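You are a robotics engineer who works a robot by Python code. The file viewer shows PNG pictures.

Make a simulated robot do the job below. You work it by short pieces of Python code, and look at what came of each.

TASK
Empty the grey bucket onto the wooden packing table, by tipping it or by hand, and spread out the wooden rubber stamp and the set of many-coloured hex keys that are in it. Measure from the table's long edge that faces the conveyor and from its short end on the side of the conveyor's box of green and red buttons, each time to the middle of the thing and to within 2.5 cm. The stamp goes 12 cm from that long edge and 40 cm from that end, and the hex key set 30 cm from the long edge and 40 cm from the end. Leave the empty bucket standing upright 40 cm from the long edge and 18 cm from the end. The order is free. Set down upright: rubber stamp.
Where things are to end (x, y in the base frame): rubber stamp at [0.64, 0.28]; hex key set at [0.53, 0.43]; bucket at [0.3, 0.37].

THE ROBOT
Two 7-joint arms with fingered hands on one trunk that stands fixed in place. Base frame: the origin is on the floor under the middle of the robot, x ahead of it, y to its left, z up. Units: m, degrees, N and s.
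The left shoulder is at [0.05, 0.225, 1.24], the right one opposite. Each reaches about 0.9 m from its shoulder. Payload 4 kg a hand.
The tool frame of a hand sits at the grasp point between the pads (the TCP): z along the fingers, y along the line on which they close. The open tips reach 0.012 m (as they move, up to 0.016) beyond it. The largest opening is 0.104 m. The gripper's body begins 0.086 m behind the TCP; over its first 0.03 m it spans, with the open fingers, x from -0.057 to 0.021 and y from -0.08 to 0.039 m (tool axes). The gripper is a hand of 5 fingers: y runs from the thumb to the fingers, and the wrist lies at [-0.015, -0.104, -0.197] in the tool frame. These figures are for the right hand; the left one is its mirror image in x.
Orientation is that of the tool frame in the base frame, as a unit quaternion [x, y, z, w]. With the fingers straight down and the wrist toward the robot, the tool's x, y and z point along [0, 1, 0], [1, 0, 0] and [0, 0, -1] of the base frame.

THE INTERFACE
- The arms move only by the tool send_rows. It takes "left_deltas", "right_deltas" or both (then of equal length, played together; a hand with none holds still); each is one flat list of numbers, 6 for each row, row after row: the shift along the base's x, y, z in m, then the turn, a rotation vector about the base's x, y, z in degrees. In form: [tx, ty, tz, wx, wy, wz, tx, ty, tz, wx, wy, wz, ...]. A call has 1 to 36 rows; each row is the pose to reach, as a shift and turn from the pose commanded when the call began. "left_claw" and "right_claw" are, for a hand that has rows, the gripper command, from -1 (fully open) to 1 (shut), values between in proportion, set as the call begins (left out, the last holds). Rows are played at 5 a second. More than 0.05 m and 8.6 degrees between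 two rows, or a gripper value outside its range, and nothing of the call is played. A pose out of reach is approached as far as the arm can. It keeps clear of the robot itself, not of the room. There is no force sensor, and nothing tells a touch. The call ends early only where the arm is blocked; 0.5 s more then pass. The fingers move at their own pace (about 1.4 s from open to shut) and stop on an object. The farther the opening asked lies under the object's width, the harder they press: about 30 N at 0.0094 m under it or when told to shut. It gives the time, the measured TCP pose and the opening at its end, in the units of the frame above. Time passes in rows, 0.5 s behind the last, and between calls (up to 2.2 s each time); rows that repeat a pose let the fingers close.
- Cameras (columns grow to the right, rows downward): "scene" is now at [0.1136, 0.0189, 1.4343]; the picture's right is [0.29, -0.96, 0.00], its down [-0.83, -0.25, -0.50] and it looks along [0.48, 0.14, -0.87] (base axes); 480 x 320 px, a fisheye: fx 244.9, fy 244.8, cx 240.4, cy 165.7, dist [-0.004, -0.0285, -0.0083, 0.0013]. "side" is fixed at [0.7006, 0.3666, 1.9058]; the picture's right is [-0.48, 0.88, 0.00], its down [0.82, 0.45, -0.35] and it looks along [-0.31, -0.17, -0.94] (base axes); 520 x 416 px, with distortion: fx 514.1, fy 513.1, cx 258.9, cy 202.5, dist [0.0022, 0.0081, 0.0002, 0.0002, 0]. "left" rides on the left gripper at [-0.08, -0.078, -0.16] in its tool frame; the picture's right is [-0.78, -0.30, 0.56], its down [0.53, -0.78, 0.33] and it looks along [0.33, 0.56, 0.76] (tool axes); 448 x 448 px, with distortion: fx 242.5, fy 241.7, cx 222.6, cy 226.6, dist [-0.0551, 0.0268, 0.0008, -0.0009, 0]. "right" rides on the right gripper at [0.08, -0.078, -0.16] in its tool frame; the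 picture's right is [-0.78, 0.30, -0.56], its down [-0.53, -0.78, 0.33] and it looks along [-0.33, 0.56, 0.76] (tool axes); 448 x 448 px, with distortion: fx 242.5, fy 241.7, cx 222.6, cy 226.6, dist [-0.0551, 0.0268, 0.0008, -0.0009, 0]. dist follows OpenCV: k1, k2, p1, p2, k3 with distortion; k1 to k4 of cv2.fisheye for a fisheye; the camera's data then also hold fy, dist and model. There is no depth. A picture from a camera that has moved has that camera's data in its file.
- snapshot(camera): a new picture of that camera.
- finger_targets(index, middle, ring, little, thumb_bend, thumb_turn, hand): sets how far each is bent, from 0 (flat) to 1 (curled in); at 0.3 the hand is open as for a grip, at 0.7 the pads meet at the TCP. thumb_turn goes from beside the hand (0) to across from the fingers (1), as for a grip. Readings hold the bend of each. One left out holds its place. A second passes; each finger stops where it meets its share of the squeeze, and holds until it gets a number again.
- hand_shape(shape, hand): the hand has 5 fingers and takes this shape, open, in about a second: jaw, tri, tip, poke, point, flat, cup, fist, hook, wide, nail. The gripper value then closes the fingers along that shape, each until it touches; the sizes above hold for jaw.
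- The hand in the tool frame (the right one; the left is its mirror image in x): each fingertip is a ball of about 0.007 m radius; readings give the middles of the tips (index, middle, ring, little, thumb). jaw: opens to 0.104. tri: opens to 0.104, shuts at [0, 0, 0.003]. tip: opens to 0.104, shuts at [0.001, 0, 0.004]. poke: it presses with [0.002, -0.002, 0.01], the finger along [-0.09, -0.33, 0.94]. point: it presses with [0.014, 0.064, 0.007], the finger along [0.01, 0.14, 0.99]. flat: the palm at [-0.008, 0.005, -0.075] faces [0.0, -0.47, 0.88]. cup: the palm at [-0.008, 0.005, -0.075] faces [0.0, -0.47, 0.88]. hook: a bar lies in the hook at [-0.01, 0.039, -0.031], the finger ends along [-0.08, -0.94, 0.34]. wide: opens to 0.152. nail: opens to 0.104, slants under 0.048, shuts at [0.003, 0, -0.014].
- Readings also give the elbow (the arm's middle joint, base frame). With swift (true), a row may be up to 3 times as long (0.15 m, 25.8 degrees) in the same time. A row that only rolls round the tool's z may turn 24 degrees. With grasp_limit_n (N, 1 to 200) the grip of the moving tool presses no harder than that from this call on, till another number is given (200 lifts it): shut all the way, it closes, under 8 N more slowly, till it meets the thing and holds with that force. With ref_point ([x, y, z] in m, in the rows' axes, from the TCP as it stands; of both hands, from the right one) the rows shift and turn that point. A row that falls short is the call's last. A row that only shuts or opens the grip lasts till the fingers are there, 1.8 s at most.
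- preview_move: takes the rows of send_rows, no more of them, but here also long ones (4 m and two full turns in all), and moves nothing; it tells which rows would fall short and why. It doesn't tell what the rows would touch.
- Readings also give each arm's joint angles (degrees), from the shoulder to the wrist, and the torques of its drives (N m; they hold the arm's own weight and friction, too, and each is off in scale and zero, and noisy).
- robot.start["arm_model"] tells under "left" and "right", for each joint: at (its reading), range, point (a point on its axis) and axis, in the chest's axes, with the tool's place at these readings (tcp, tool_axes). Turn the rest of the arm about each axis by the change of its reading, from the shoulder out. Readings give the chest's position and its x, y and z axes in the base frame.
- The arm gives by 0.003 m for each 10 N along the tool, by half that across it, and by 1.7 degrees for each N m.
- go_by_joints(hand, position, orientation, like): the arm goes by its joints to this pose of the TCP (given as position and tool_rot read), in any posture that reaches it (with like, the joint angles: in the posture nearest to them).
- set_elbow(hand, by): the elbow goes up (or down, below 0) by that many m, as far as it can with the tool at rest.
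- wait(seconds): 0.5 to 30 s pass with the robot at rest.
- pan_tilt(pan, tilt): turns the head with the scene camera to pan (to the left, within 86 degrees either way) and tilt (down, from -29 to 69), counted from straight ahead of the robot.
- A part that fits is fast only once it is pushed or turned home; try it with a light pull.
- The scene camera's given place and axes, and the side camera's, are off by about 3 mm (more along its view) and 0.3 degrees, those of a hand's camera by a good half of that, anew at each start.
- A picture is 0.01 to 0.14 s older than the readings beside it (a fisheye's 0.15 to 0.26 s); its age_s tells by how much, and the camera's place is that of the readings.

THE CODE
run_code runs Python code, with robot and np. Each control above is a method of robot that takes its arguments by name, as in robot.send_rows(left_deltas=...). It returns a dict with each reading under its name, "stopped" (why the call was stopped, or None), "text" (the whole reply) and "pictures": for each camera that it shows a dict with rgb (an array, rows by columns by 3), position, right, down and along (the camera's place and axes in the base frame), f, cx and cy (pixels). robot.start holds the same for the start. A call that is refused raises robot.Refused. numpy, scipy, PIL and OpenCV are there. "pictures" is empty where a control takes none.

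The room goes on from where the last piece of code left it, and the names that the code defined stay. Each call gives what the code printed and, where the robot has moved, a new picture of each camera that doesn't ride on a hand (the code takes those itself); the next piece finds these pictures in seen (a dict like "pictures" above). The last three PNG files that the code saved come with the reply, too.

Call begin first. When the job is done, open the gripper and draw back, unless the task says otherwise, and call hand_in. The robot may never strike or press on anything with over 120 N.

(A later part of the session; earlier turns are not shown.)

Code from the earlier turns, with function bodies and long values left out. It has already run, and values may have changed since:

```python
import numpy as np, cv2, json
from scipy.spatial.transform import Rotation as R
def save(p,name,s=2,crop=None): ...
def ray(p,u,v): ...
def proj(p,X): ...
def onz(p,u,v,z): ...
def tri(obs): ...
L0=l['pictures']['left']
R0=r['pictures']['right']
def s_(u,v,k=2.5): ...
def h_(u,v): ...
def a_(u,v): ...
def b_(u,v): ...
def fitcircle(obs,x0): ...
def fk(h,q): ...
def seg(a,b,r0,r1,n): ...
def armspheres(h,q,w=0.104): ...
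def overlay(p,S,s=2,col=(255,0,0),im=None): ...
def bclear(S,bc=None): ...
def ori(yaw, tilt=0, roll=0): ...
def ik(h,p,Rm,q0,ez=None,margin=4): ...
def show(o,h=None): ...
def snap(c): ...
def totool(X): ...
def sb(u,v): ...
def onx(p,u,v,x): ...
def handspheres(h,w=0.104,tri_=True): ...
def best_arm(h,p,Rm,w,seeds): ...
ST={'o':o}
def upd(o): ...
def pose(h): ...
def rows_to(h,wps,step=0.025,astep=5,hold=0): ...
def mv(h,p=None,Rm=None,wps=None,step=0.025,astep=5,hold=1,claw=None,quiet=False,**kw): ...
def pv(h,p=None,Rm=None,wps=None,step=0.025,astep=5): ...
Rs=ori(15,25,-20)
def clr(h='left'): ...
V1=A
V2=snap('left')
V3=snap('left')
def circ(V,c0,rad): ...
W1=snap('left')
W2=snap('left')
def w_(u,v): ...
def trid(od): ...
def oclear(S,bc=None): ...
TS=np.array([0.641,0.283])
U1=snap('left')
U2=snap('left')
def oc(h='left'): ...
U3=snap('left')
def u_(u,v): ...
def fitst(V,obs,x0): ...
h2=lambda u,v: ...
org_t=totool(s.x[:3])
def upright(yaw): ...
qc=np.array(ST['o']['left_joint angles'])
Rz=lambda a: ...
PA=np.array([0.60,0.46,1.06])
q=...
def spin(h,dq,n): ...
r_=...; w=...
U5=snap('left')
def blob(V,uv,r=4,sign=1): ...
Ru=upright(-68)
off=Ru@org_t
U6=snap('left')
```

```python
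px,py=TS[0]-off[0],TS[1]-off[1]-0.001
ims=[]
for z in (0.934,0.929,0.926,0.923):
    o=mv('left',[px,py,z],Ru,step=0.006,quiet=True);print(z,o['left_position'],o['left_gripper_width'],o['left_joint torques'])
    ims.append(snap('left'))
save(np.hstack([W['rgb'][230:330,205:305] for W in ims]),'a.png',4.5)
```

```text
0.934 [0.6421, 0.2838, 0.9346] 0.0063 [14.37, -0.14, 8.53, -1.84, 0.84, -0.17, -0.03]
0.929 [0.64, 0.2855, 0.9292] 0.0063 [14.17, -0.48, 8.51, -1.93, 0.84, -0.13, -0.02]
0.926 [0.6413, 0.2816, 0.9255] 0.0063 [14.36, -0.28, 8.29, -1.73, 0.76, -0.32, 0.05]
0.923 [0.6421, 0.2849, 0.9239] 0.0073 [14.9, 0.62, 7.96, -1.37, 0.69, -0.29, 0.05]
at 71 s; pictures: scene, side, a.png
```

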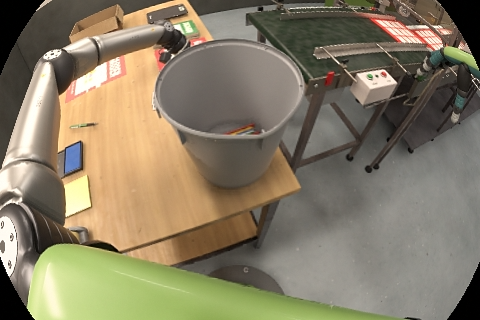

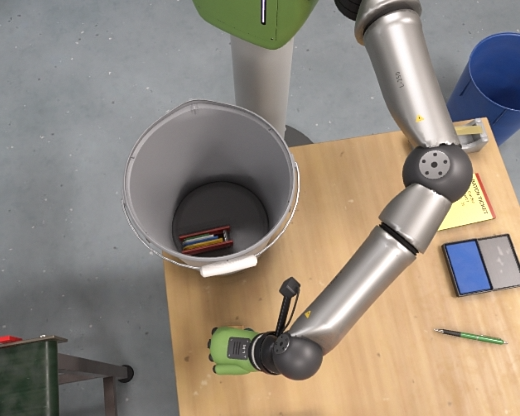

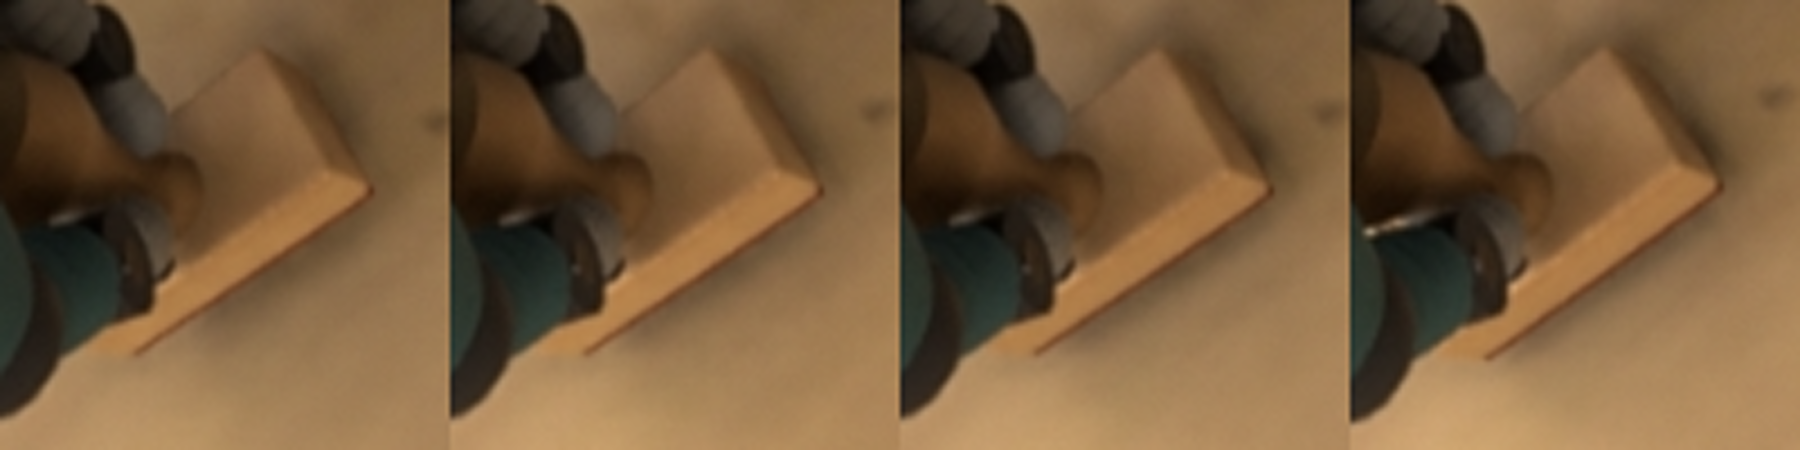

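```python
o=upd(robot.send_rows(left_deltas=[0,0,-0.0012,0,0,0]*2));print(o['left_position'],o['left_gripper_width'],o['left_joint torques']);i1=snap('left')
o=upd(robot.send_rows(left_deltas=[0]*6*3,left_claw=0.55));show(o,'left');i2=snap('left')
o=upd(robot.send_rows(left_deltas=[0]*6*2,left_claw=-0.25));show(o,'left');i3=snap('left')
save(np.hstack([W['rgb'][210:340,175:305] for W in (i1,i2,i3)]),'a.png',4.5)
```

```text
[0.6417, 0.285, 0.9215] 0.0073 [14.31, -0.43, 8.44, -1.88, 0.86, -0.29, -0.01]
left pos [0.6418, 0.2849, 0.9218] w 0.0256 q [89.6, 43.1, -113.5, 60.0, -39.0, 53.4, 108.0] elbow [0.3174, 0.4502, 1.2283]
left pos [0.6417, 0.2849, 0.9218] w 0.0629 q [89.6, 43.2, -113.5, 60.0, -39.0, 53.4, 108.0] elbow [0.3174, 0.4502, 1.2283]
at 75 s; pictures: scene, side, a.png
```

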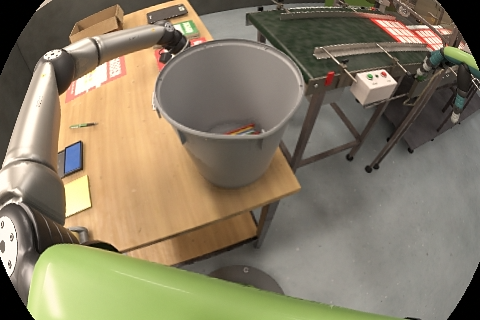

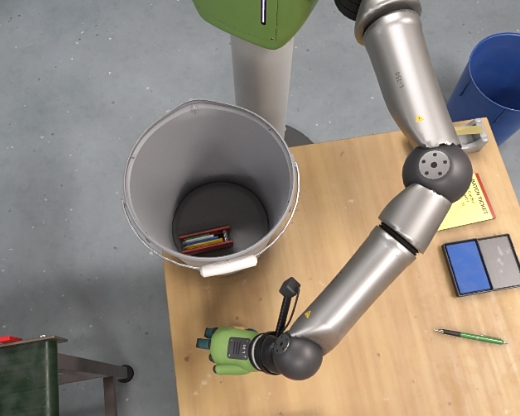

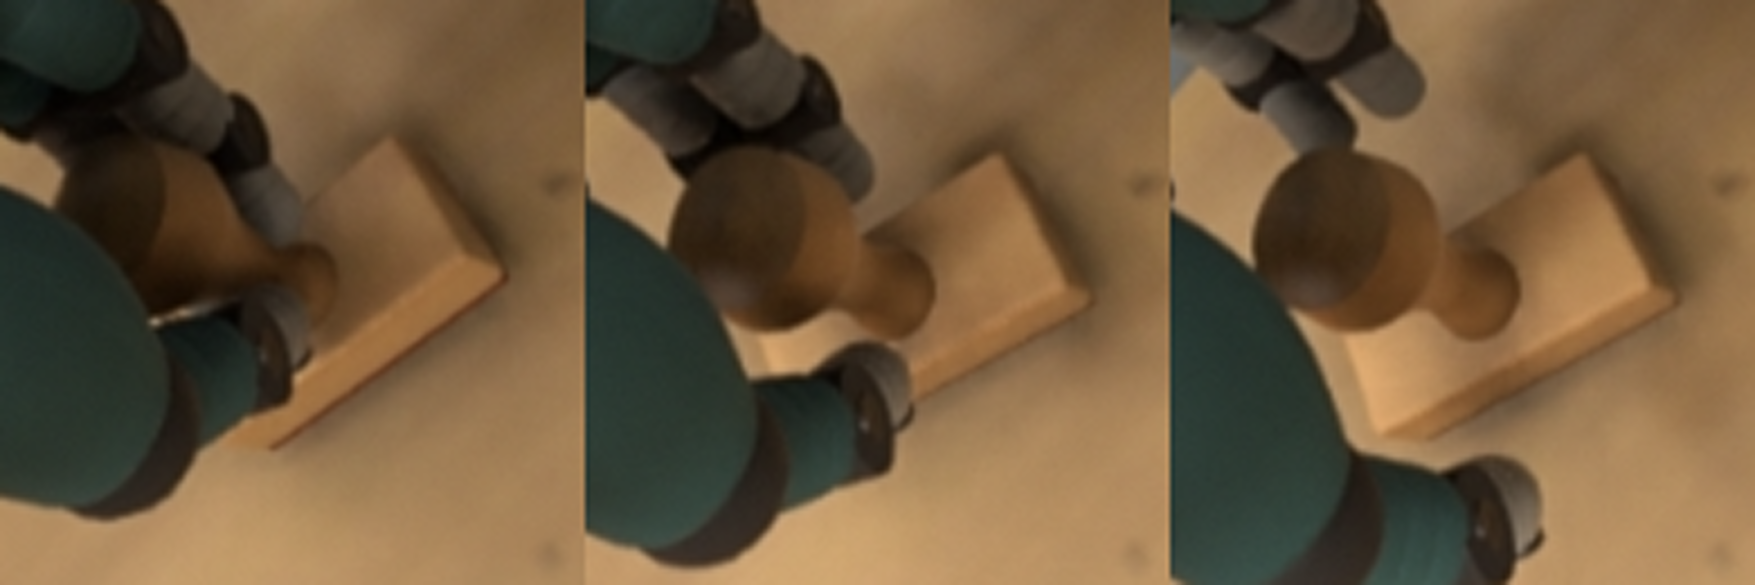

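```python
p,_=pose('left')
mv('left',wps=[(p+[0,0,0.08],Ru)],step=0.012);i4=snap('left')
mv('left',[0.62,0.42,1.07],Ru,step=0.025);oc()
i5=snap('left');i5s=snap('side')
save(i4,'a.png',5,(200,220,340,360));save(i5s,'b.png',8,(185,290,295,400))
```

```text
left pos [0.6411, 0.285, 1.0011] w 0.0629 q [99.8, 44.8, -116.5, 64.1, -39.4, 57.9, 113.9] elbow [0.3098, 0.4595, 1.2741]
left pos [0.6214, 0.4204, 1.0719] w 0.0632 q [104.1, 52.2, -113.8, 51.9, -39.1, 76.4, 104.0] elbow [0.2773, 0.4929, 1.2885]
outside clear hand 0.152 arm 0.233
at 78 s; pictures: scene, side, a.png, b.png
```

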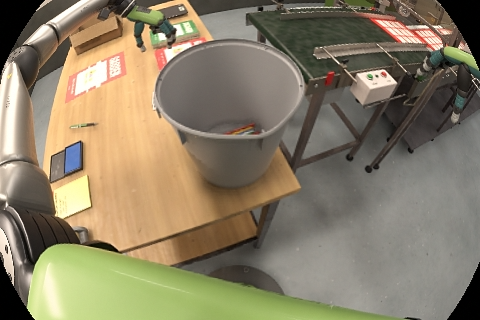

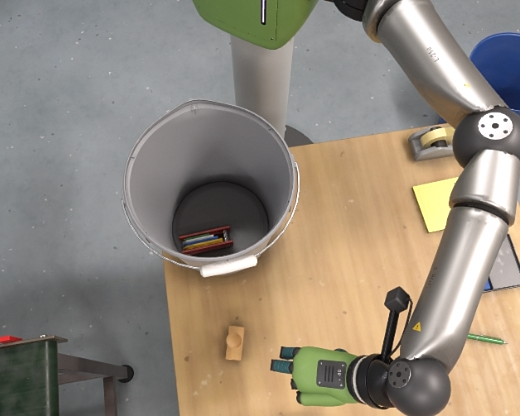

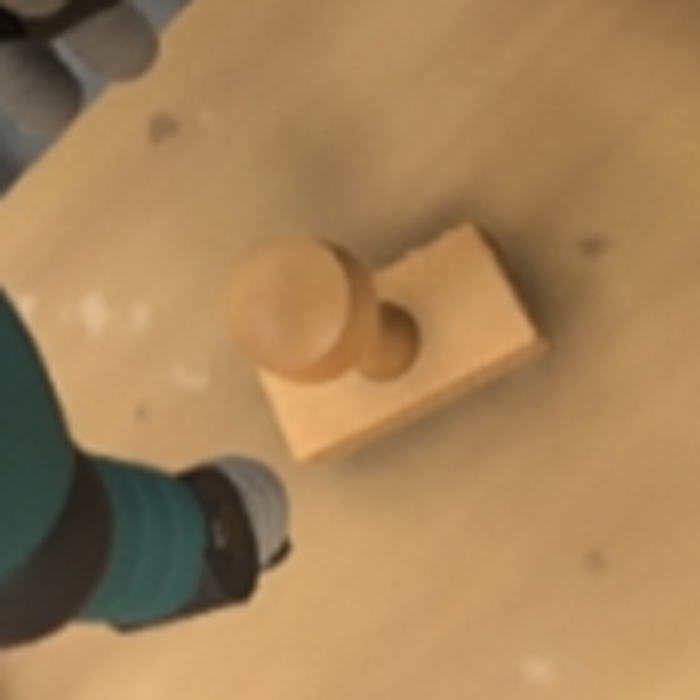

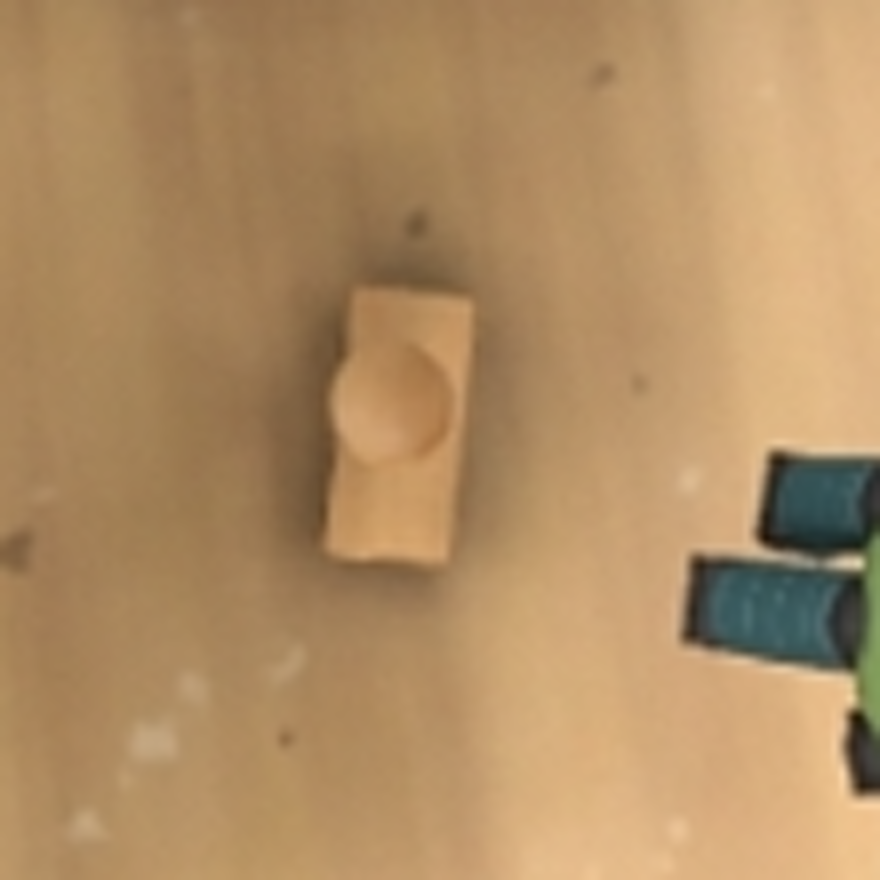

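```python
z5=lambda u,v:(200+(u+.5)/5-.5,220+(v+.5)/5-.5);z8=lambda u,v:(185+(u+.5)/8-.5,290+(v+.5)/8-.5)
cs=[]
for a_i,b_i in [((473,222),(353,287)),((536,336),(474,298)),((298,457),(448,564))]:
    X,e=tri([(i4,*z5(*a_i)),(i5s,*z8(*b_i))]);print(X,e);cs.append(X)
print('stamp',(cs[0]+cs[2])/2)
save(U1,'a.png',10,(285,295,355,360))
print(proj(U1,[[0.4463,0.1635,0.912],[0.4702,0.184,0.912],[0.5378,0.1075,0.912],[0.5152,0.0868,0.912]]))
```

```text
[0.618  0.2567 0.8934] [0.0018, 0.0018]
[0.6063 0.2839 0.8959] [0.0018, 0.0018]
[0.6625 0.3079 0.8973] [0.0012, 0.0012]
stamp [0.6402 0.2823 0.8954]
[[310.9987 348.1518]
 [299.371  337.4086]
 [330.904  300.701 ]
 [342.6924 310.4789]]
at 78 s; pictures: a.png
```

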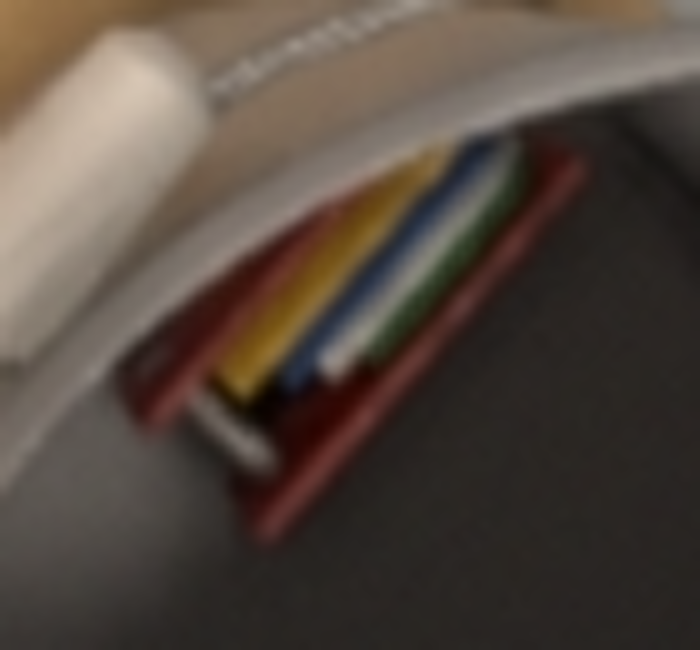

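```python
z10=lambda u,v:(285+(u+.5)/10-.5,295+(v+.5)/10-.5)
print(tri([(U1,*z10(262,537)),(R0,*b_(47,457)),(W2,*w_(668,373))]))
print(tri([(U1,*z10(148,430)),(R0,*b_(134,295))]))
print(tri([(U1,*z10(585,165)),(R0,*b_(697,598)),(W2,*w_(871,133)),(W1,*w_(270,27))]))
print(tri([(W2,*w_(795,74)),(R0,*b_(742,455))]))
fl=[(R0,*b_(*q)) for q in [(0,85),(150,80),(400,135),(600,260),(720,420),(755,570),(700,780),(560,950),(350,1095),(100,1180)]]
fl+=[(U1,*h2(*q)) for q in [(556,725),(590,768),(640,783),(690,773),(725,735),(733,685),(718,640)]]
fl+=[(V3,*h2(*q)) for q in [(490,410),(540,470),(559,545),(540,625),(490,678),(420,697),(350,682)]]
print(fitcircle(fl,[.45,.14,.89,.1]))
rim=[(U1,*h2(*q)) for q in [(521,840),(530,760),(560,690),(620,628),(700,598),(780,596),(860,622)]]
rim+=[(R0,*h_(*q)) for q in [(720,50),(820,102),(920,185),(985,275),(1000,345),(975,450),(925,520),(840,590)]]
rim+=[(V2,*h2(*q)) for q in [(20,310),(110,215),(230,158),(380,136),(520,160),(700,275),(790,400),(826,570)]]
rim+=[(V1,*h2(*q)) for q in [(260,708),(330,765),(430,785),(672,540),(640,430),(530,322),(410,309)]]
print(fitcircle(rim,[.45,.14,1.14,.137]))
```

```text
(array([0.4462, 0.164 , 0.9129]), [0.0003, 0.0033, 0.0033])
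(array([0.4697, 0.1858, 0.9158]), [0.0019, 0.0019])
(array([0.5142, 0.0874, 0.915 ]), [0.0005, 0.0019, 0.0015, 0.0018])
(array([0.5343, 0.1075, 0.9278]), [0.0007, 0.0007])
(array([0.4475, 0.1418, 0.8951, 0.099 ]), array([ 0.0035,  0.0027, -0.0004, -0.0029, -0.0023, -0.0013, -0.0018,
       -0.0027, -0.0009,  0.0009, -0.0012,  0.0009, -0.0017, -0.0006,
       -0.0008, -0.0009,  0.0004,  0.0046,  0.0017,  0.0016,  0.0027,
        0.0024, -0.0008, -0.0031]))
(array([0.4471, 0.1423, 1.1448, 0.138 ]), array([-0.0011, -0.0012,  0.0006,  0.0025,  0.0012,  0.001 , -0.    ,
        0.0009, -0.0027, -0.0081, -0.0024, -0.0006, -0.0003, -0.0009,
       -0.0017,  0.002 ,  0.0041,  0.0014, -0.0001,  0.0001,  0.0012,
        0.003 ,  0.0012,  0.0004,  0.0015, -0.0016, -0.0004, -0.0014,
        0.0023, -0.0008]))
at 78 s; pictures: none, as the robot has not moved
```

```python
BC=np.array([0.4475,0.1418]);ZF=0.888
HX=np.array([0.491,0.136,0.903]);ul=np.array([-.665,.747,0]);uc=np.array([.747,.665,0])
S=handspheres('left',0.052);res=[]
for sh in (0,0.006,0.012,0.018):
    rr=[]
    for tilt in (4,6,8,10,12,15):
        for roll in (-14,-12,-10,-8,-6,-4,-2):
            Rm=ori(41.7,tilt,roll);T=S.copy();T[:,:3]=S[:,:3]@Rm.T+HX+sh*ul;c=bclear(T)
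            rr.append((round(c.min(),4),tilt,roll,int(c.argmin()),round(c[:12].min(),3),round(c[43],3),round(c[47],3)))
    rr.sort(reverse=True);print(sh,np.array(rr[:4]))
for tilt,roll in ((8,-8),(10,-8),(12,-6)):
  Rm=ori(41.7,tilt,roll)
  for ez in (1.32,1.34,1.36,1.38):
    q,e=ik('left',HX+0.01*ul,Rm,np.array([113,21,-140,117,-119,59,-31.]),ez,margin=1);print(tilt,roll,np.round(q),round(e,2),fk('left',q)[2][3],round(bclear(armspheres('left',q,0.05))[-14:].min(),3))
```

```text
0 [[  0.0089   6.     -14.       2.       0.009    0.015    0.017 ]
 [  0.0089   4.     -14.      43.       0.01     0.009    0.014 ]
 [  0.0084   6.     -12.       2.       0.008    0.019    0.011 ]
 [  0.0081   4.     -12.      47.       0.01     0.012    0.008 ]]
0.006 [[  0.0113   6.     -14.       2.       0.011    0.012    0.023 ]
 [  0.0108   6.     -12.       2.       0.011    0.016    0.017 ]
 [  0.0103   6.     -10.       2.       0.01     0.019    0.011 ]
 [  0.01     8.     -14.       2.       0.01     0.018    0.026 ]]
0.012 [[  0.0123   6.     -12.       8.       0.012    0.013    0.022 ]
 [  0.0122   6.     -10.       8.       0.012    0.017    0.016 ]
 [  0.0112   8.     -14.       8.       0.011    0.015    0.031 ]
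 [  0.0111   8.     -12.       8.       0.011    0.019    0.025 ]]
0.018 [[  0.0125   6.      -8.       8.       0.013    0.017    0.015 ]
 [  0.0125   6.     -10.       8.       0.013    0.014    0.021 ]
 [  0.0113   8.      -6.       8.       0.011    0.027    0.012 ]
 [  0.0113   8.      -8.       8.       0.011    0.024    0.018 ]]
8 -8 [ 107.   28. -135.  118. -123.   67.  -34.] 0.0 [0.357  0.3752 1.32  ] 0.01
8 -8 [ 111.   24. -140.  118. -121.   62.  -31.] 0.0 [0.3593 0.3573 1.34  ] 0.019
8 -8 [ 114.   20. -144.  118. -120.   58.  -28.] 0.0 [0.3606 0.3358 1.36  ] 0.026
8 -8 [ 115.   19. -146.  118. -120.   56.  -27.] 0.0 [0.3607 0.3275 1.3668] 0.029
10 -8 [ 107.   29. -135.  117. -121.   65.  -36.] 0.0 [0.3542 0.3806 1.32  ] 0.01
10 -8 [ 111.   25. -140.  117. -120.   61.  -33.] 0.0 [0.3567 0.3631 1.34  ] 0.019
10 -8 [ 114.   21. -144.  117. -118.   56.  -30.] 0.0 [0.3583 0.3421 1.36  ] 0.026
10 -8 [ 115.   20. -146.  117. -118.   54.  -29.] 0.0 [0.3585 0.3333 1.3674] 0.029
12 -6 [ 107.   29. -134.  116. -117.   64.  -41.] 0.0 [0.3539 0.3813 1.32  ] 0.013
12 -6 [ 111.   26. -139.  116. -115.   60.  -38.] 0.0 [0.3562 0.3642 1.34  ] 0.023
12 -6 [ 114.   22. -144.  116. -114.   55.  -36.] 0.0 [0.3577 0.3437 1.36  ] 0.031
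12 -6 [ 116.   20. -146.  116. -113.   53.  -34.] 0.0 [0.3579 0.332  1.3698] 0.035
at 78 s; pictures: none, as the robot has not moved
```

```python
Rh=ori(41.7,8,-8);GH=HX+0.008*ul
for z in (1.15,1.1,1.05,1.0,0.97,0.95,0.93,0.903):
    def f(xy):
        T=S.copy();T[:,:3]=S[:,:3]@Rh.T+[xy[0],xy[1],z];return bclear(T).min()
    g=[(f((x,y)),x,y) for x in np.arange(0.44,0.52,0.004) for y in np.arange(0.10,0.19,0.004)]
    print(z,round(f(GH[:2]),3),np.round(max(g),3))
wp=[([0.55,0.42,1.20],ori(-40,15,-5)),([0.50,0.36,1.22],ori(0,15,-8)),([0.48,0.28,1.23],Rh),([0.475,0.15,1.22],Rh)]
r_=pv('left',wps=wp,astep=6)
if 'every row' in r_['text']: mv('left',wps=wp,astep=6,claw=0.0)
o=upd(robot.set_elbow(hand='left',by=0.08));show(o,'left')
```

```text
1.15 0.046 [0.079 0.448 0.132]
1.1 0.034 [0.07  0.452 0.128]
1.05 0.028 [0.058 0.456 0.132]
1.0 0.022 [0.038 0.468 0.14 ]
0.97 0.018 [0.026 0.472 0.148]
0.95 0.015 [0.023 0.472 0.148]
0.93 0.013 [0.02  0.472 0.148]
0.903 0.009 [0.017 0.472 0.148]
left hand would fall short: row 10, 11, 12, 13, 14, 15, 16, 17, 18, 19, 20, 21, 22, 23, 24, 25, 26, 27 (row 10: joint 3, 7 at its end (1 is at the shoulder); short by 0.011 m and 5.0 degrees; another posture of the arm reaches the last pose)
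left fingertips at the last pose, as now bent (base frame): [[0.51, 0.168, 1.211], [0.498, 0.181, 1.209], [0.453, 0.174, 1.27], [0.444, 0.183, 1.275], [0.445, 0.123, 1.222]]
left pos [0.6218, 0.42, 1.0723] w 0.0632 q [115.6, 46.2, -143.1, 51.9, -16.2, 71.6, 94.7] elbow [0.2824, 0.4685, 1.3336]
at 79 s; pictures: scene, side
```

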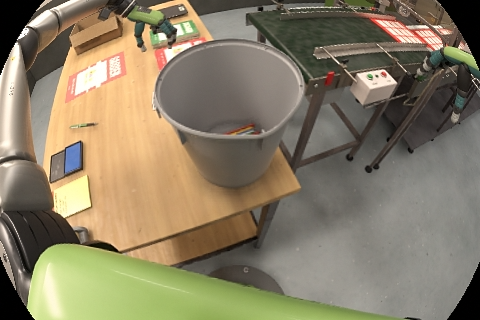

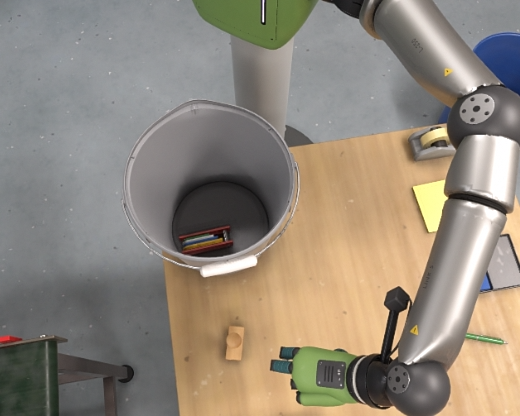

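```python
mv('left',[0.55,0.42,1.17],ori(-68,15,0),claw=0.0)
for k in range(2):
    w=spin('left',-95,13);r_=pv('left',wps=w,astep=8.3)
    if 'every row' in r_['text']: mv('left',wps=w,astep=8.3)
wp=[([0.52,0.33,1.22],Rh),([0.456,0.135,1.21],Rh)]
r_=pv('left',wps=wp,astep=6)
if 'every row' in r_['text']: mv('left',wps=wp,astep=6)
o=upd(robot.set_elbow(hand='left',by=0.08));show(o,'left')
H1=snap('left');save(H1,'a.png',2)
```

```text
left pos [0.5476, 0.4213, 1.1702] w 0.0509 q [133.7, 54.6, -135.8, 72.6, -45.8, 79.3, 118.3] elbow [0.2118, 0.5012, 1.3776]
every row is in reach
left fingertips at the last pose, as now bent (base frame): [[0.583, 0.412, 1.152], [0.588, 0.396, 1.159], [0.579, 0.406, 1.23], [0.579, 0.398, 1.24], [0.63, 0.435, 1.195]]
left pos [0.6036, 0.4202, 1.1782] w 0.0509 q [121.0, 59.2, -113.3, 72.4, -57.8, 86.2, 29.0] elbow [0.221, 0.5159, 1.3353]
every row is in reach
left fingertips at the last pose, as now bent (base frame): [[0.604, 0.383, 1.166], [0.587, 0.379, 1.165], [0.561, 0.403, 1.229], [0.549, 0.405, 1.233], [0.6, 0.347, 1.224]]
left pos [0.5967, 0.3675, 1.1949] w 0.0509 q [115.0, 60.1, -103.6, 72.0, -62.1, 89.3, -64.8] elbow [0.2257, 0.5175, 1.314]
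every row is in reach
left fingertips at the last pose, as now bent (base frame): [[0.487, 0.149, 1.204], [0.474, 0.162, 1.201], [0.434, 0.159, 1.262], [0.426, 0.167, 1.267], [0.431, 0.112, 1.213]]
left pos [0.4549, 0.1342, 1.2106] w 0.0509 q [129.6, 39.3, -102.2, 118.8, -86.2, 95.1, -60.6] elbow [0.2715, 0.4292, 1.4174]
left pos [0.4552, 0.1346, 1.2105] w 0.0509 q [148.8, 32.6, -124.7, 118.8, -76.4, 77.4, -63.4] elbow [0.2148, 0.399, 1.4946]
at 93 s; pictures: scene, side, a.png
```

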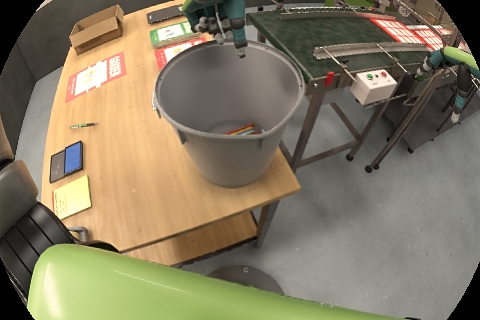

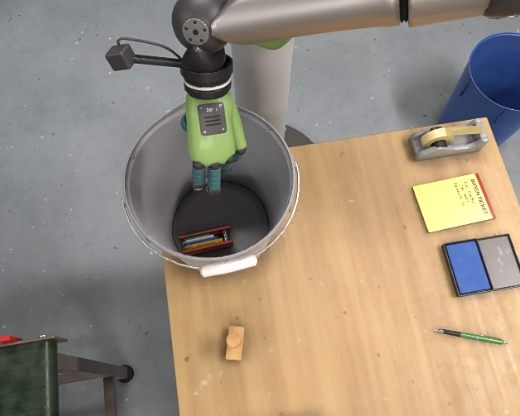

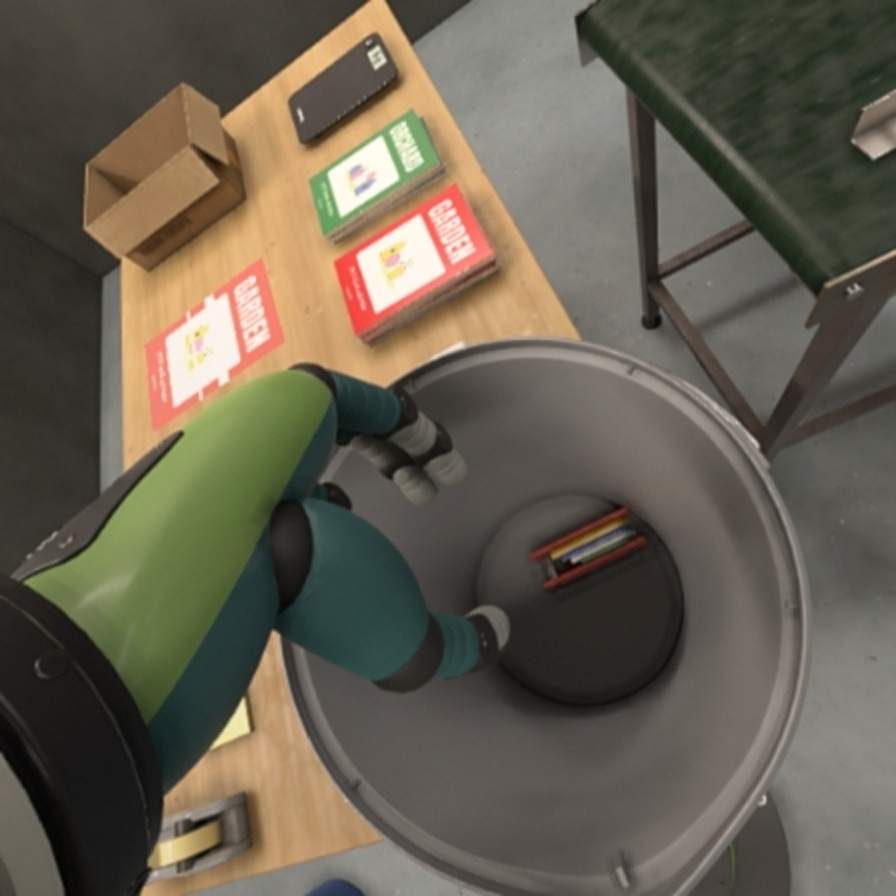

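```python
mv('left',[0.457,0.133,1.08],Rh,step=0.02);clr()
o=upd(robot.set_elbow(hand='left',by=0.08));H2=snap('left')
mv('left',[0.468,0.14,1.0],Rh,step=0.015);clr()
o=upd(robot.set_elbow(hand='left',by=0.08));H3=snap('left')
mv('left',[0.476,0.145,0.955],Rh,step=0.01);clr()
o=upd(robot.set_elbow(hand='left',by=0.08));show(o,'left');clr();H4=snap('left')
save(H4,'a.png',2);save(np.hstack([W['rgb'][200:340,180:340] for W in (H3,H4)]),'b.png',5)
```

```text
left pos [0.4575, 0.1307, 1.0815] w 0.0509 q [131.5, 32.0, -126.7, 126.3, -96.6, 73.5, -46.2] elbow [0.2885, 0.3992, 1.4332]
clear hand 0.061 (8) arm 0.108
left pos [0.4681, 0.14, 0.9978] w 0.0509 q [122.2, 29.6, -133.4, 124.9, -109.3, 68.3, -39.1] elbow [0.3187, 0.3854, 1.3939]
clear hand 0.036 (8) arm 0.044
left pos [0.4763, 0.1467, 0.9528] w 0.0509 q [120.6, 23.7, -141.6, 122.2, -114.0, 60.6, -32.9] elbow [0.3384, 0.3529, 1.3929]
clear hand 0.022 (47) arm 0.031
left pos [0.4761, 0.147, 0.9528] w 0.0509 q [124.2, 19.1, -146.5, 122.2, -112.6, 55.0, -30.0] elbow [0.3355, 0.3284, 1.4116]
clear hand 0.022 (8) arm 0.031
at 101 s; pictures: scene, side, a.png, b.png
```

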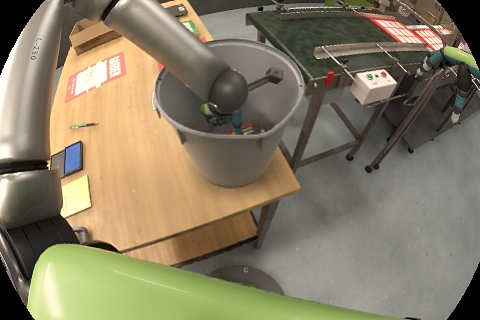

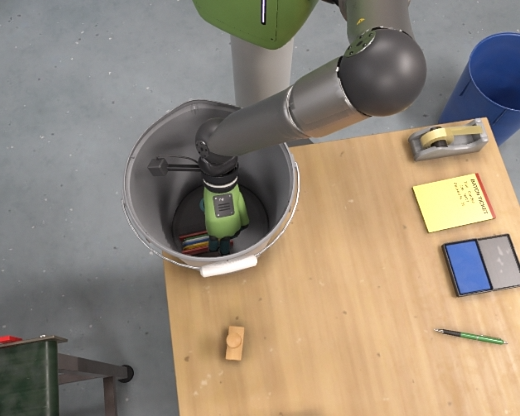

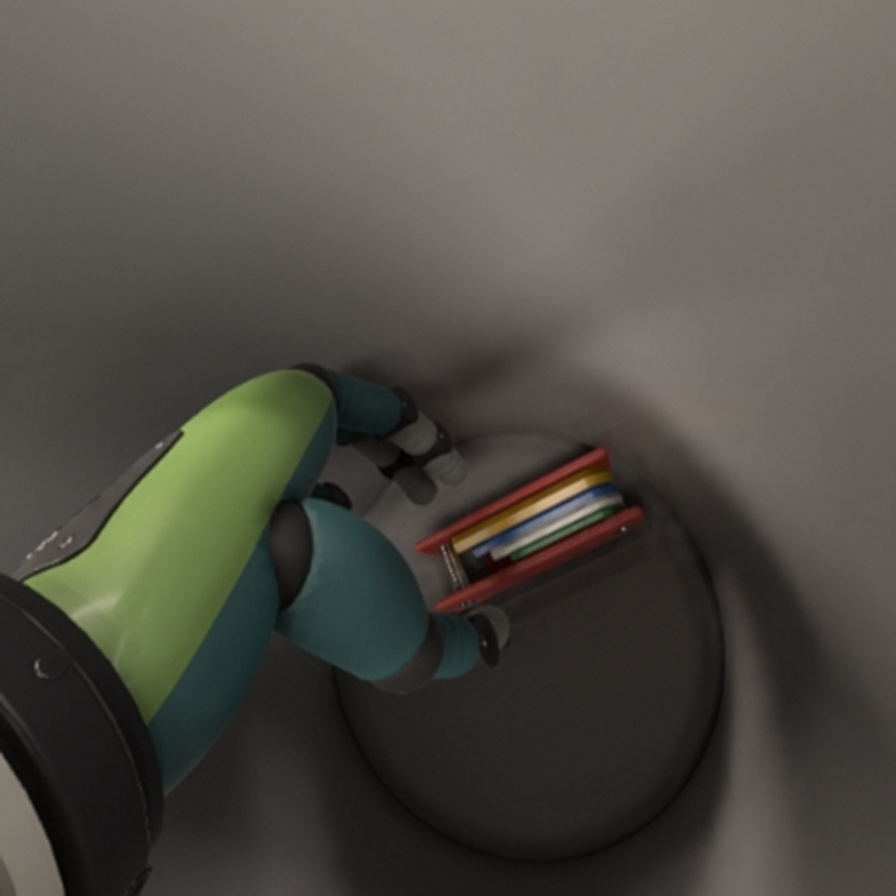

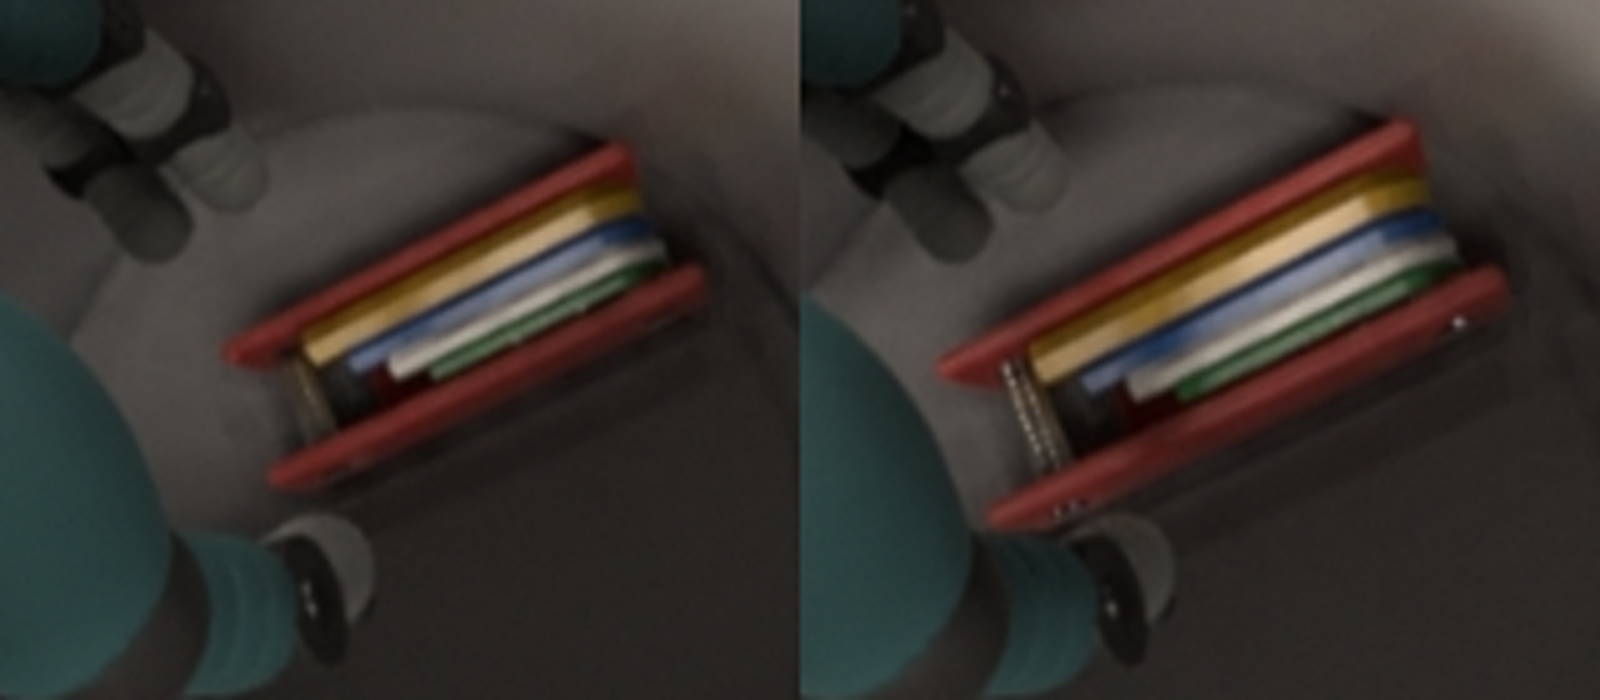

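```python
zz=lambda u,v:(180+((u%800)+.5)/5-.5,200+(v+.5)/5-.5)
cs=[]
for ob in ([(H3,*zz(272,478)),(H4,*zz(990,517)),(U1,*z10(262,537)),(W2,*w_(668,373))],
           [(H3,*zz(224,352)),(H4,*zz(940,369)),(U1,*z10(148,430))],
           [(H3,*zz(700,270)),(H4,*zz(1500,272)),(U1,*z10(585,165)),(W2,*w_(871,133))],
           [(H3,*zz(627,147)),(H4,*zz(1411,124)),(W2,*w_(795,74))]):
    X,e=tri(ob);print(X,e);cs.append(X)
for z in (0.905,0.912): 
    c4=np.array([onz(H4,*zz(*q),z) for q in [(990,517),(940,369),(1500,272),(1411,124)]]);print(z,c4.mean(0),np.linalg.norm(c4[0]-c4[1]),np.linalg.norm(c4[0]-c4[2]),np.degrees(np.arctan2(*(c4[2]+c4[3]-c4[0]-c4[1])[[1,0]])))
# lower edge of near plate
for uv in [(1100,515),(1300,422),(1490,325)]:
    o_,d=ray(H4,*zz(*uv));P0=onz(H4,*zz(990,517),0.91)-0.002*uc;t=((P0-o_)@uc)/(d@uc);print(o_+d*t)
fl=[(H4,*h2(*q)) for q in [(335,680),(365,765),(440,835),(540,859),(640,828),(705,750),(724,650),(705,560),(520,432)]]
fl+=[(U1,*h2(*q)) for q in [(556,725),(590,768),(640,783),(690,773),(725,735),(733,685),(718,640)]]
fl+=[(H1,*h2(*q)) for q in [(520,680),(585,704),(650,680),(683,610),(660,540),(580,493),(500,525),(477,580)]]
print(fitcircle(fl,[.45,.14,.89,.1]))
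```

```text
[0.4465 0.1632 0.9126] [0.0004, 0.0012, 0.0009, 0.0023]
[0.4698 0.1842 0.9124] [0.0003, 0.0006, 0.0003]
[0.5145 0.0864 0.9134] [0.0001, 0.0005, 0.0004, 0.0007]
[0.539  0.1078 0.9072] [0.0002, 0.0003, 0.0002]
0.905 [0.4922 0.1378 0.905 ] 0.031887700835663814 0.10717618452026488 -48.60828392431119
0.912 [0.4916 0.1357 0.912 ] 0.030903078401391063 0.10386681843450458 -48.60828392431126
[0.4488 0.1585 0.8682]
[0.4811 0.1223 0.8657]
[0.5104 0.0893 0.8721]
(array([0.447 , 0.1406, 0.89  , 0.0999]), array([-0.0008,  0.0015,  0.0003, -0.001 , -0.0004,  0.    , -0.0002,
        0.0003, -0.0009, -0.0007,  0.002 , -0.0003,  0.0006, -0.    ,
       -0.0008, -0.0002, -0.0016,  0.0001,  0.0007,  0.001 , -0.0006,
        0.0011,  0.0009, -0.0012]))
at 101 s; pictures: none, as the robot has not moved
```

```python
HX=np.array([0.4916,0.1357,0.905]);Rh=ori(41.4,7,-9);GH=HX+0.005*ul+0.0005*uc
mv('left',GH+[0,0,0.025],Rh,step=0.008);clr()
o=upd(robot.set_elbow(hand='left',by=0.05));clr();H5=snap('left')
mv('left',GH,Rh,step=0.006);clr();print(ST['o']['left_joint torques'],ST['o']['left_fingertips'])
H6=snap('left');save(np.hstack([W['rgb'][190:340,160:320] for W in (H5,H6)]),'b.png',5)
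```

```text
left pos [0.4889, 0.1377, 0.9314] w 0.0509 q [116.2, 22.2, -141.1, 119.0, -117.6, 60.8, -31.0] elbow [0.3517, 0.3464, 1.374]
clear hand 0.009 (47) arm 0.033
clear hand 0.010 (47) arm 0.033
left pos [0.4878, 0.1395, 0.9047] w 0.0509 q [111.2, 23.3, -140.5, 117.7, -122.2, 62.1, -29.7] elbow [0.3602, 0.3523, 1.3437]
clear hand 0.008 (2) arm 0.021
[11.87, -0.03, 5.47, -1.26, -0.56, 0.47, 0.0] [[-0.0089, 0.0332, 0.0037], [0.0089, 0.0331, 0.004], [0.0246, -0.0077, -0.0545], [0.036, -0.0087, -0.0608], [-0.0005, -0.0339, 0.0028]]
at 105 s; pictures: scene, side, b.png
```

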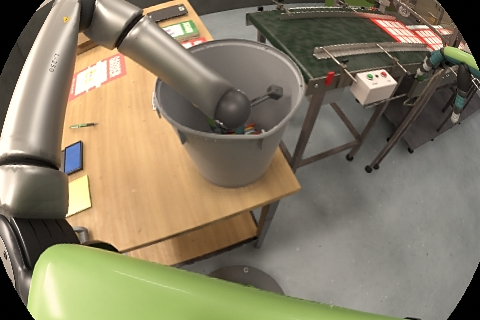

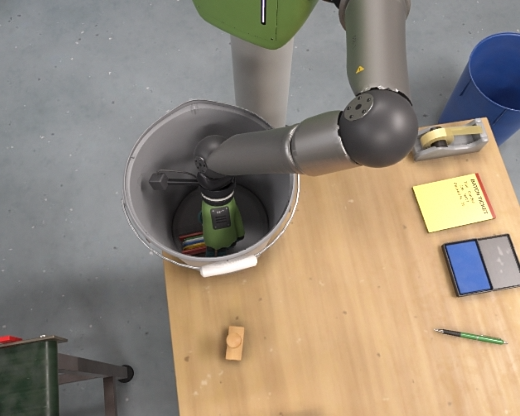

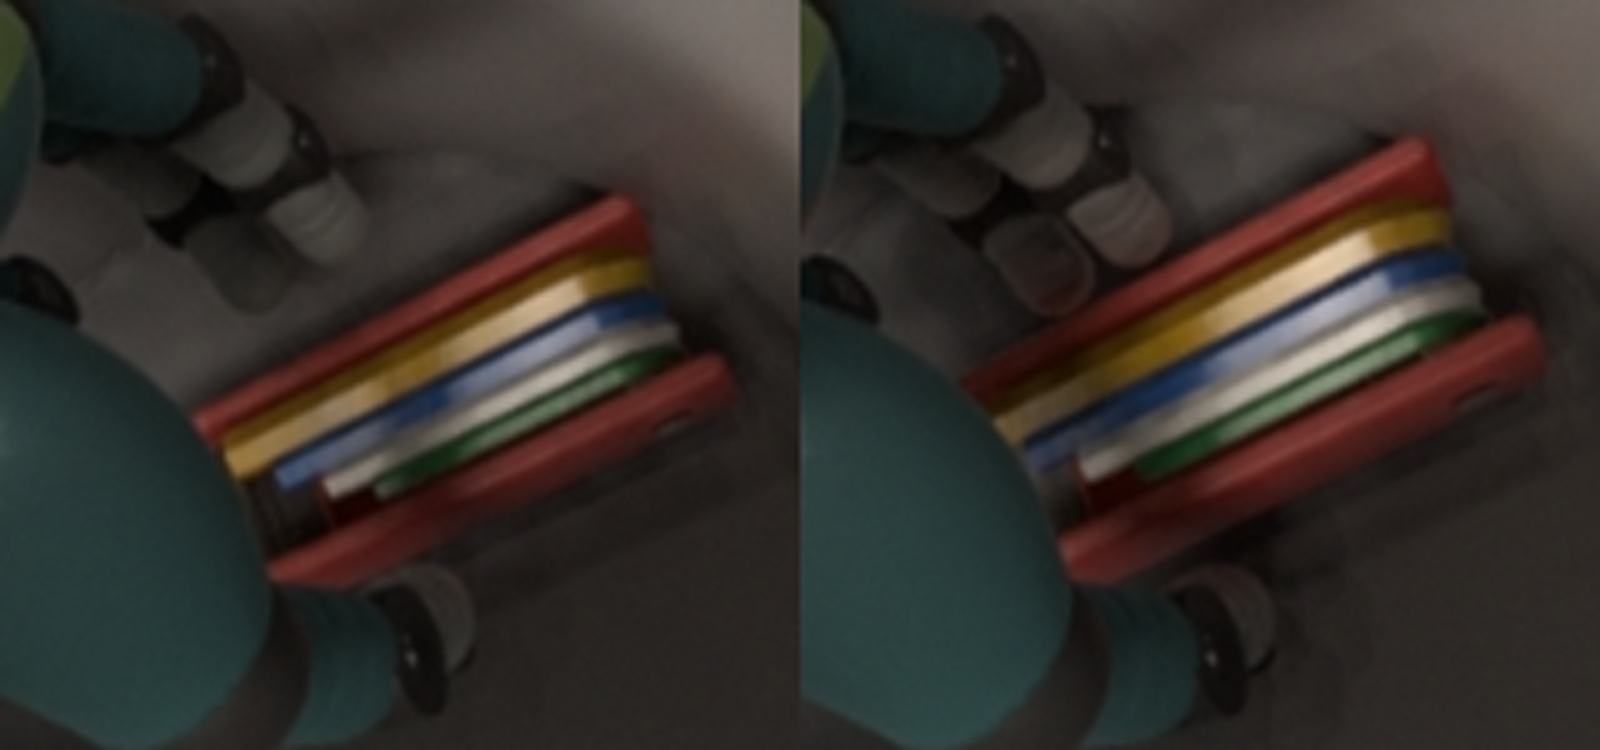

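```python
zy=lambda u,v:(160+((u%800)+.5)/5-.5,190+(v+.5)/5-.5)
print(tri([(H6,*zy(1528,320)),(U1,*z10(585,165)),(W2,*w_(871,133))]))
o=upd(robot.send_rows(left_deltas=[0]*6*4,left_claw=1,grasp_limit_n=16));show(o,'left');print(o['left_fingertips'])
H7=snap('left');GP2=pose('left')[0].copy()
mv('left',GP2+[-0.004,0.002,0.02],Rh,step=0.005,hold=4);clr();print(ST['o']['left_fingertips'])
H8=snap('left');save(np.hstack([W['rgb'][190:340,160:320] for W in (H7,H8)]),'b.png',5)
```

```text
(array([0.5146, 0.0866, 0.914 ]), [0.0003, 0.0004, 0.0006])
left pos [0.4877, 0.1399, 0.9045] w 0.0309 q [111.2, 23.2, -140.5, 117.7, -122.2, 62.2, -29.6] elbow [0.3602, 0.3523, 1.3437]
[[-0.0096, 0.022, 0.0033], [0.0084, 0.0221, 0.0042], [0.0246, -0.0073, -0.0625], [0.0359, -0.0075, -0.0675], [-0.0002, -0.024, 0.0021]]
left pos [0.4854, 0.1431, 0.9246] w 0.031 q [107.8, 30.0, -131.9, 120.0, -122.9, 70.3, -35.4] elbow [0.3485, 0.3891, 1.3206]
clear hand 0.014 (47) arm 0.016
[[-0.0096, 0.022, 0.0033], [0.0084, 0.0221, 0.0042], [0.0256, -0.0037, -0.0656], [0.0371, -0.0063, -0.0706], [-0.0002, -0.024, 0.0021]]
at 108 s; pictures: scene, side, b.png
```

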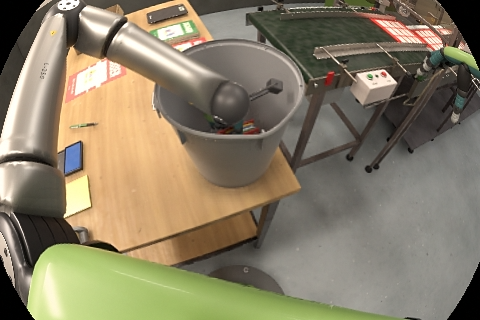

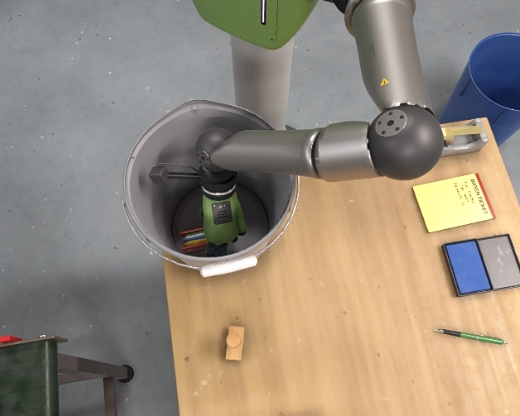

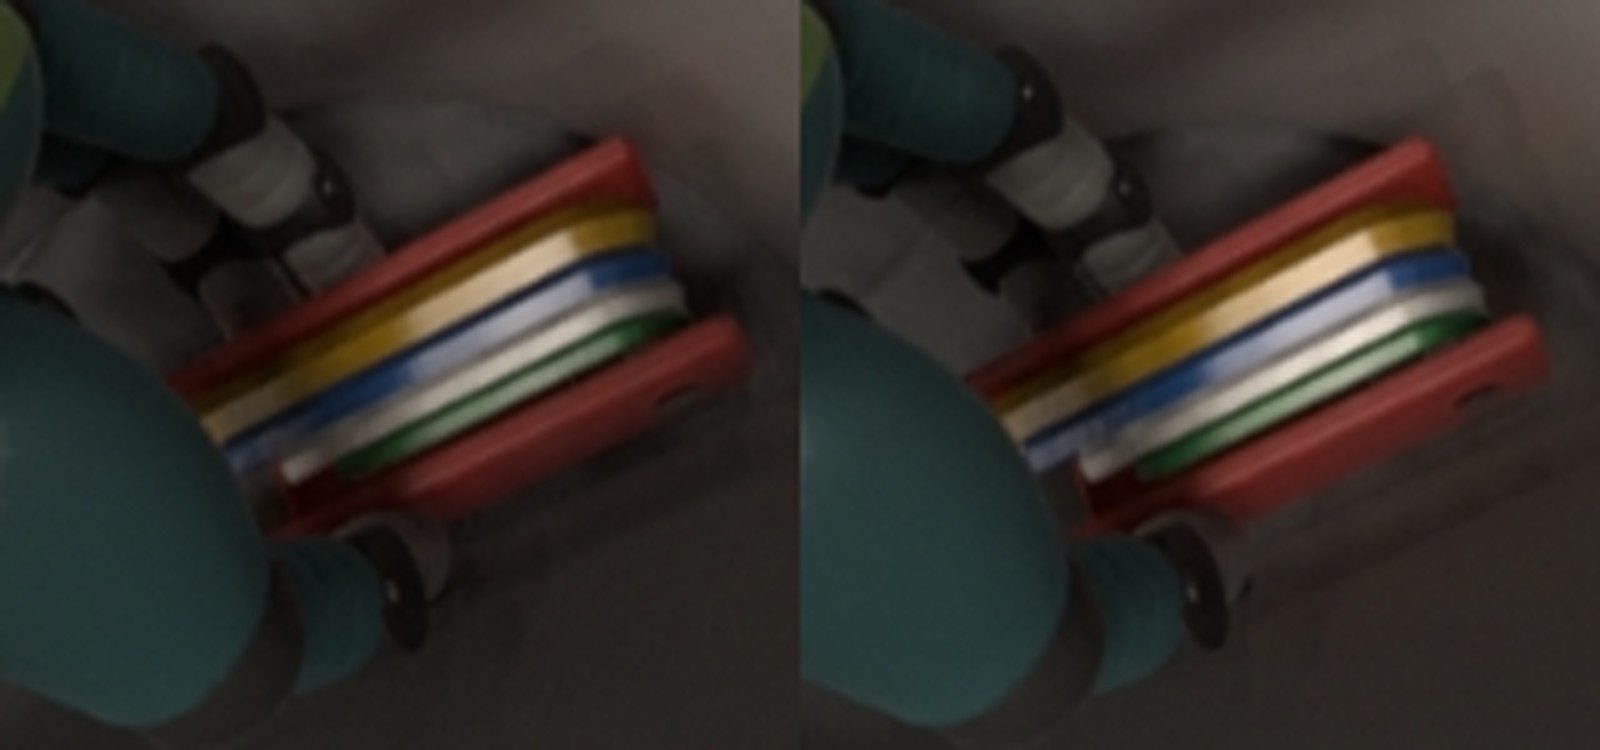

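```python
o=upd(robot.set_elbow(hand='left',by=0.07));clr()
mv('left',[0.477,0.146,0.965],Rh,step=0.008);clr()
o=upd(robot.set_elbow(hand='left',by=0.05))
mv('left',[0.468,0.14,1.03],Rh,step=0.015);clr()
H9=snap('left')
mv('left',[0.462,0.138,1.12],Rh,step=0.018);clr()
H10=snap('left');save(np.hstack([W['rgb'][190:340,160:320] for W in (H9,H10)]),'b.png',5)
```

```text
clear hand 0.015 (47) arm 0.028
left pos [0.4769, 0.1447, 0.9651] w 0.031 q [119.1, 27.5, -137.4, 123.7, -116.0, 65.4, -34.5] elbow [0.3336, 0.3748, 1.3797]
clear hand 0.024 (43) arm 0.028
left pos [0.4676, 0.1422, 1.0297] w 0.0309 q [123.3, 33.1, -128.4, 126.3, -107.2, 72.8, -42.7] elbow [0.3091, 0.402, 1.3947]
clear hand 0.046 (8) arm 0.064
left pos [0.4625, 0.1379, 1.121] w 0.0309 q [133.3, 35.4, -121.9, 125.3, -93.7, 78.0, -50.8] elbow [0.2707, 0.416, 1.4317]
clear hand 0.064 (8) arm 0.144
at 115 s; pictures: scene, side, b.png
```

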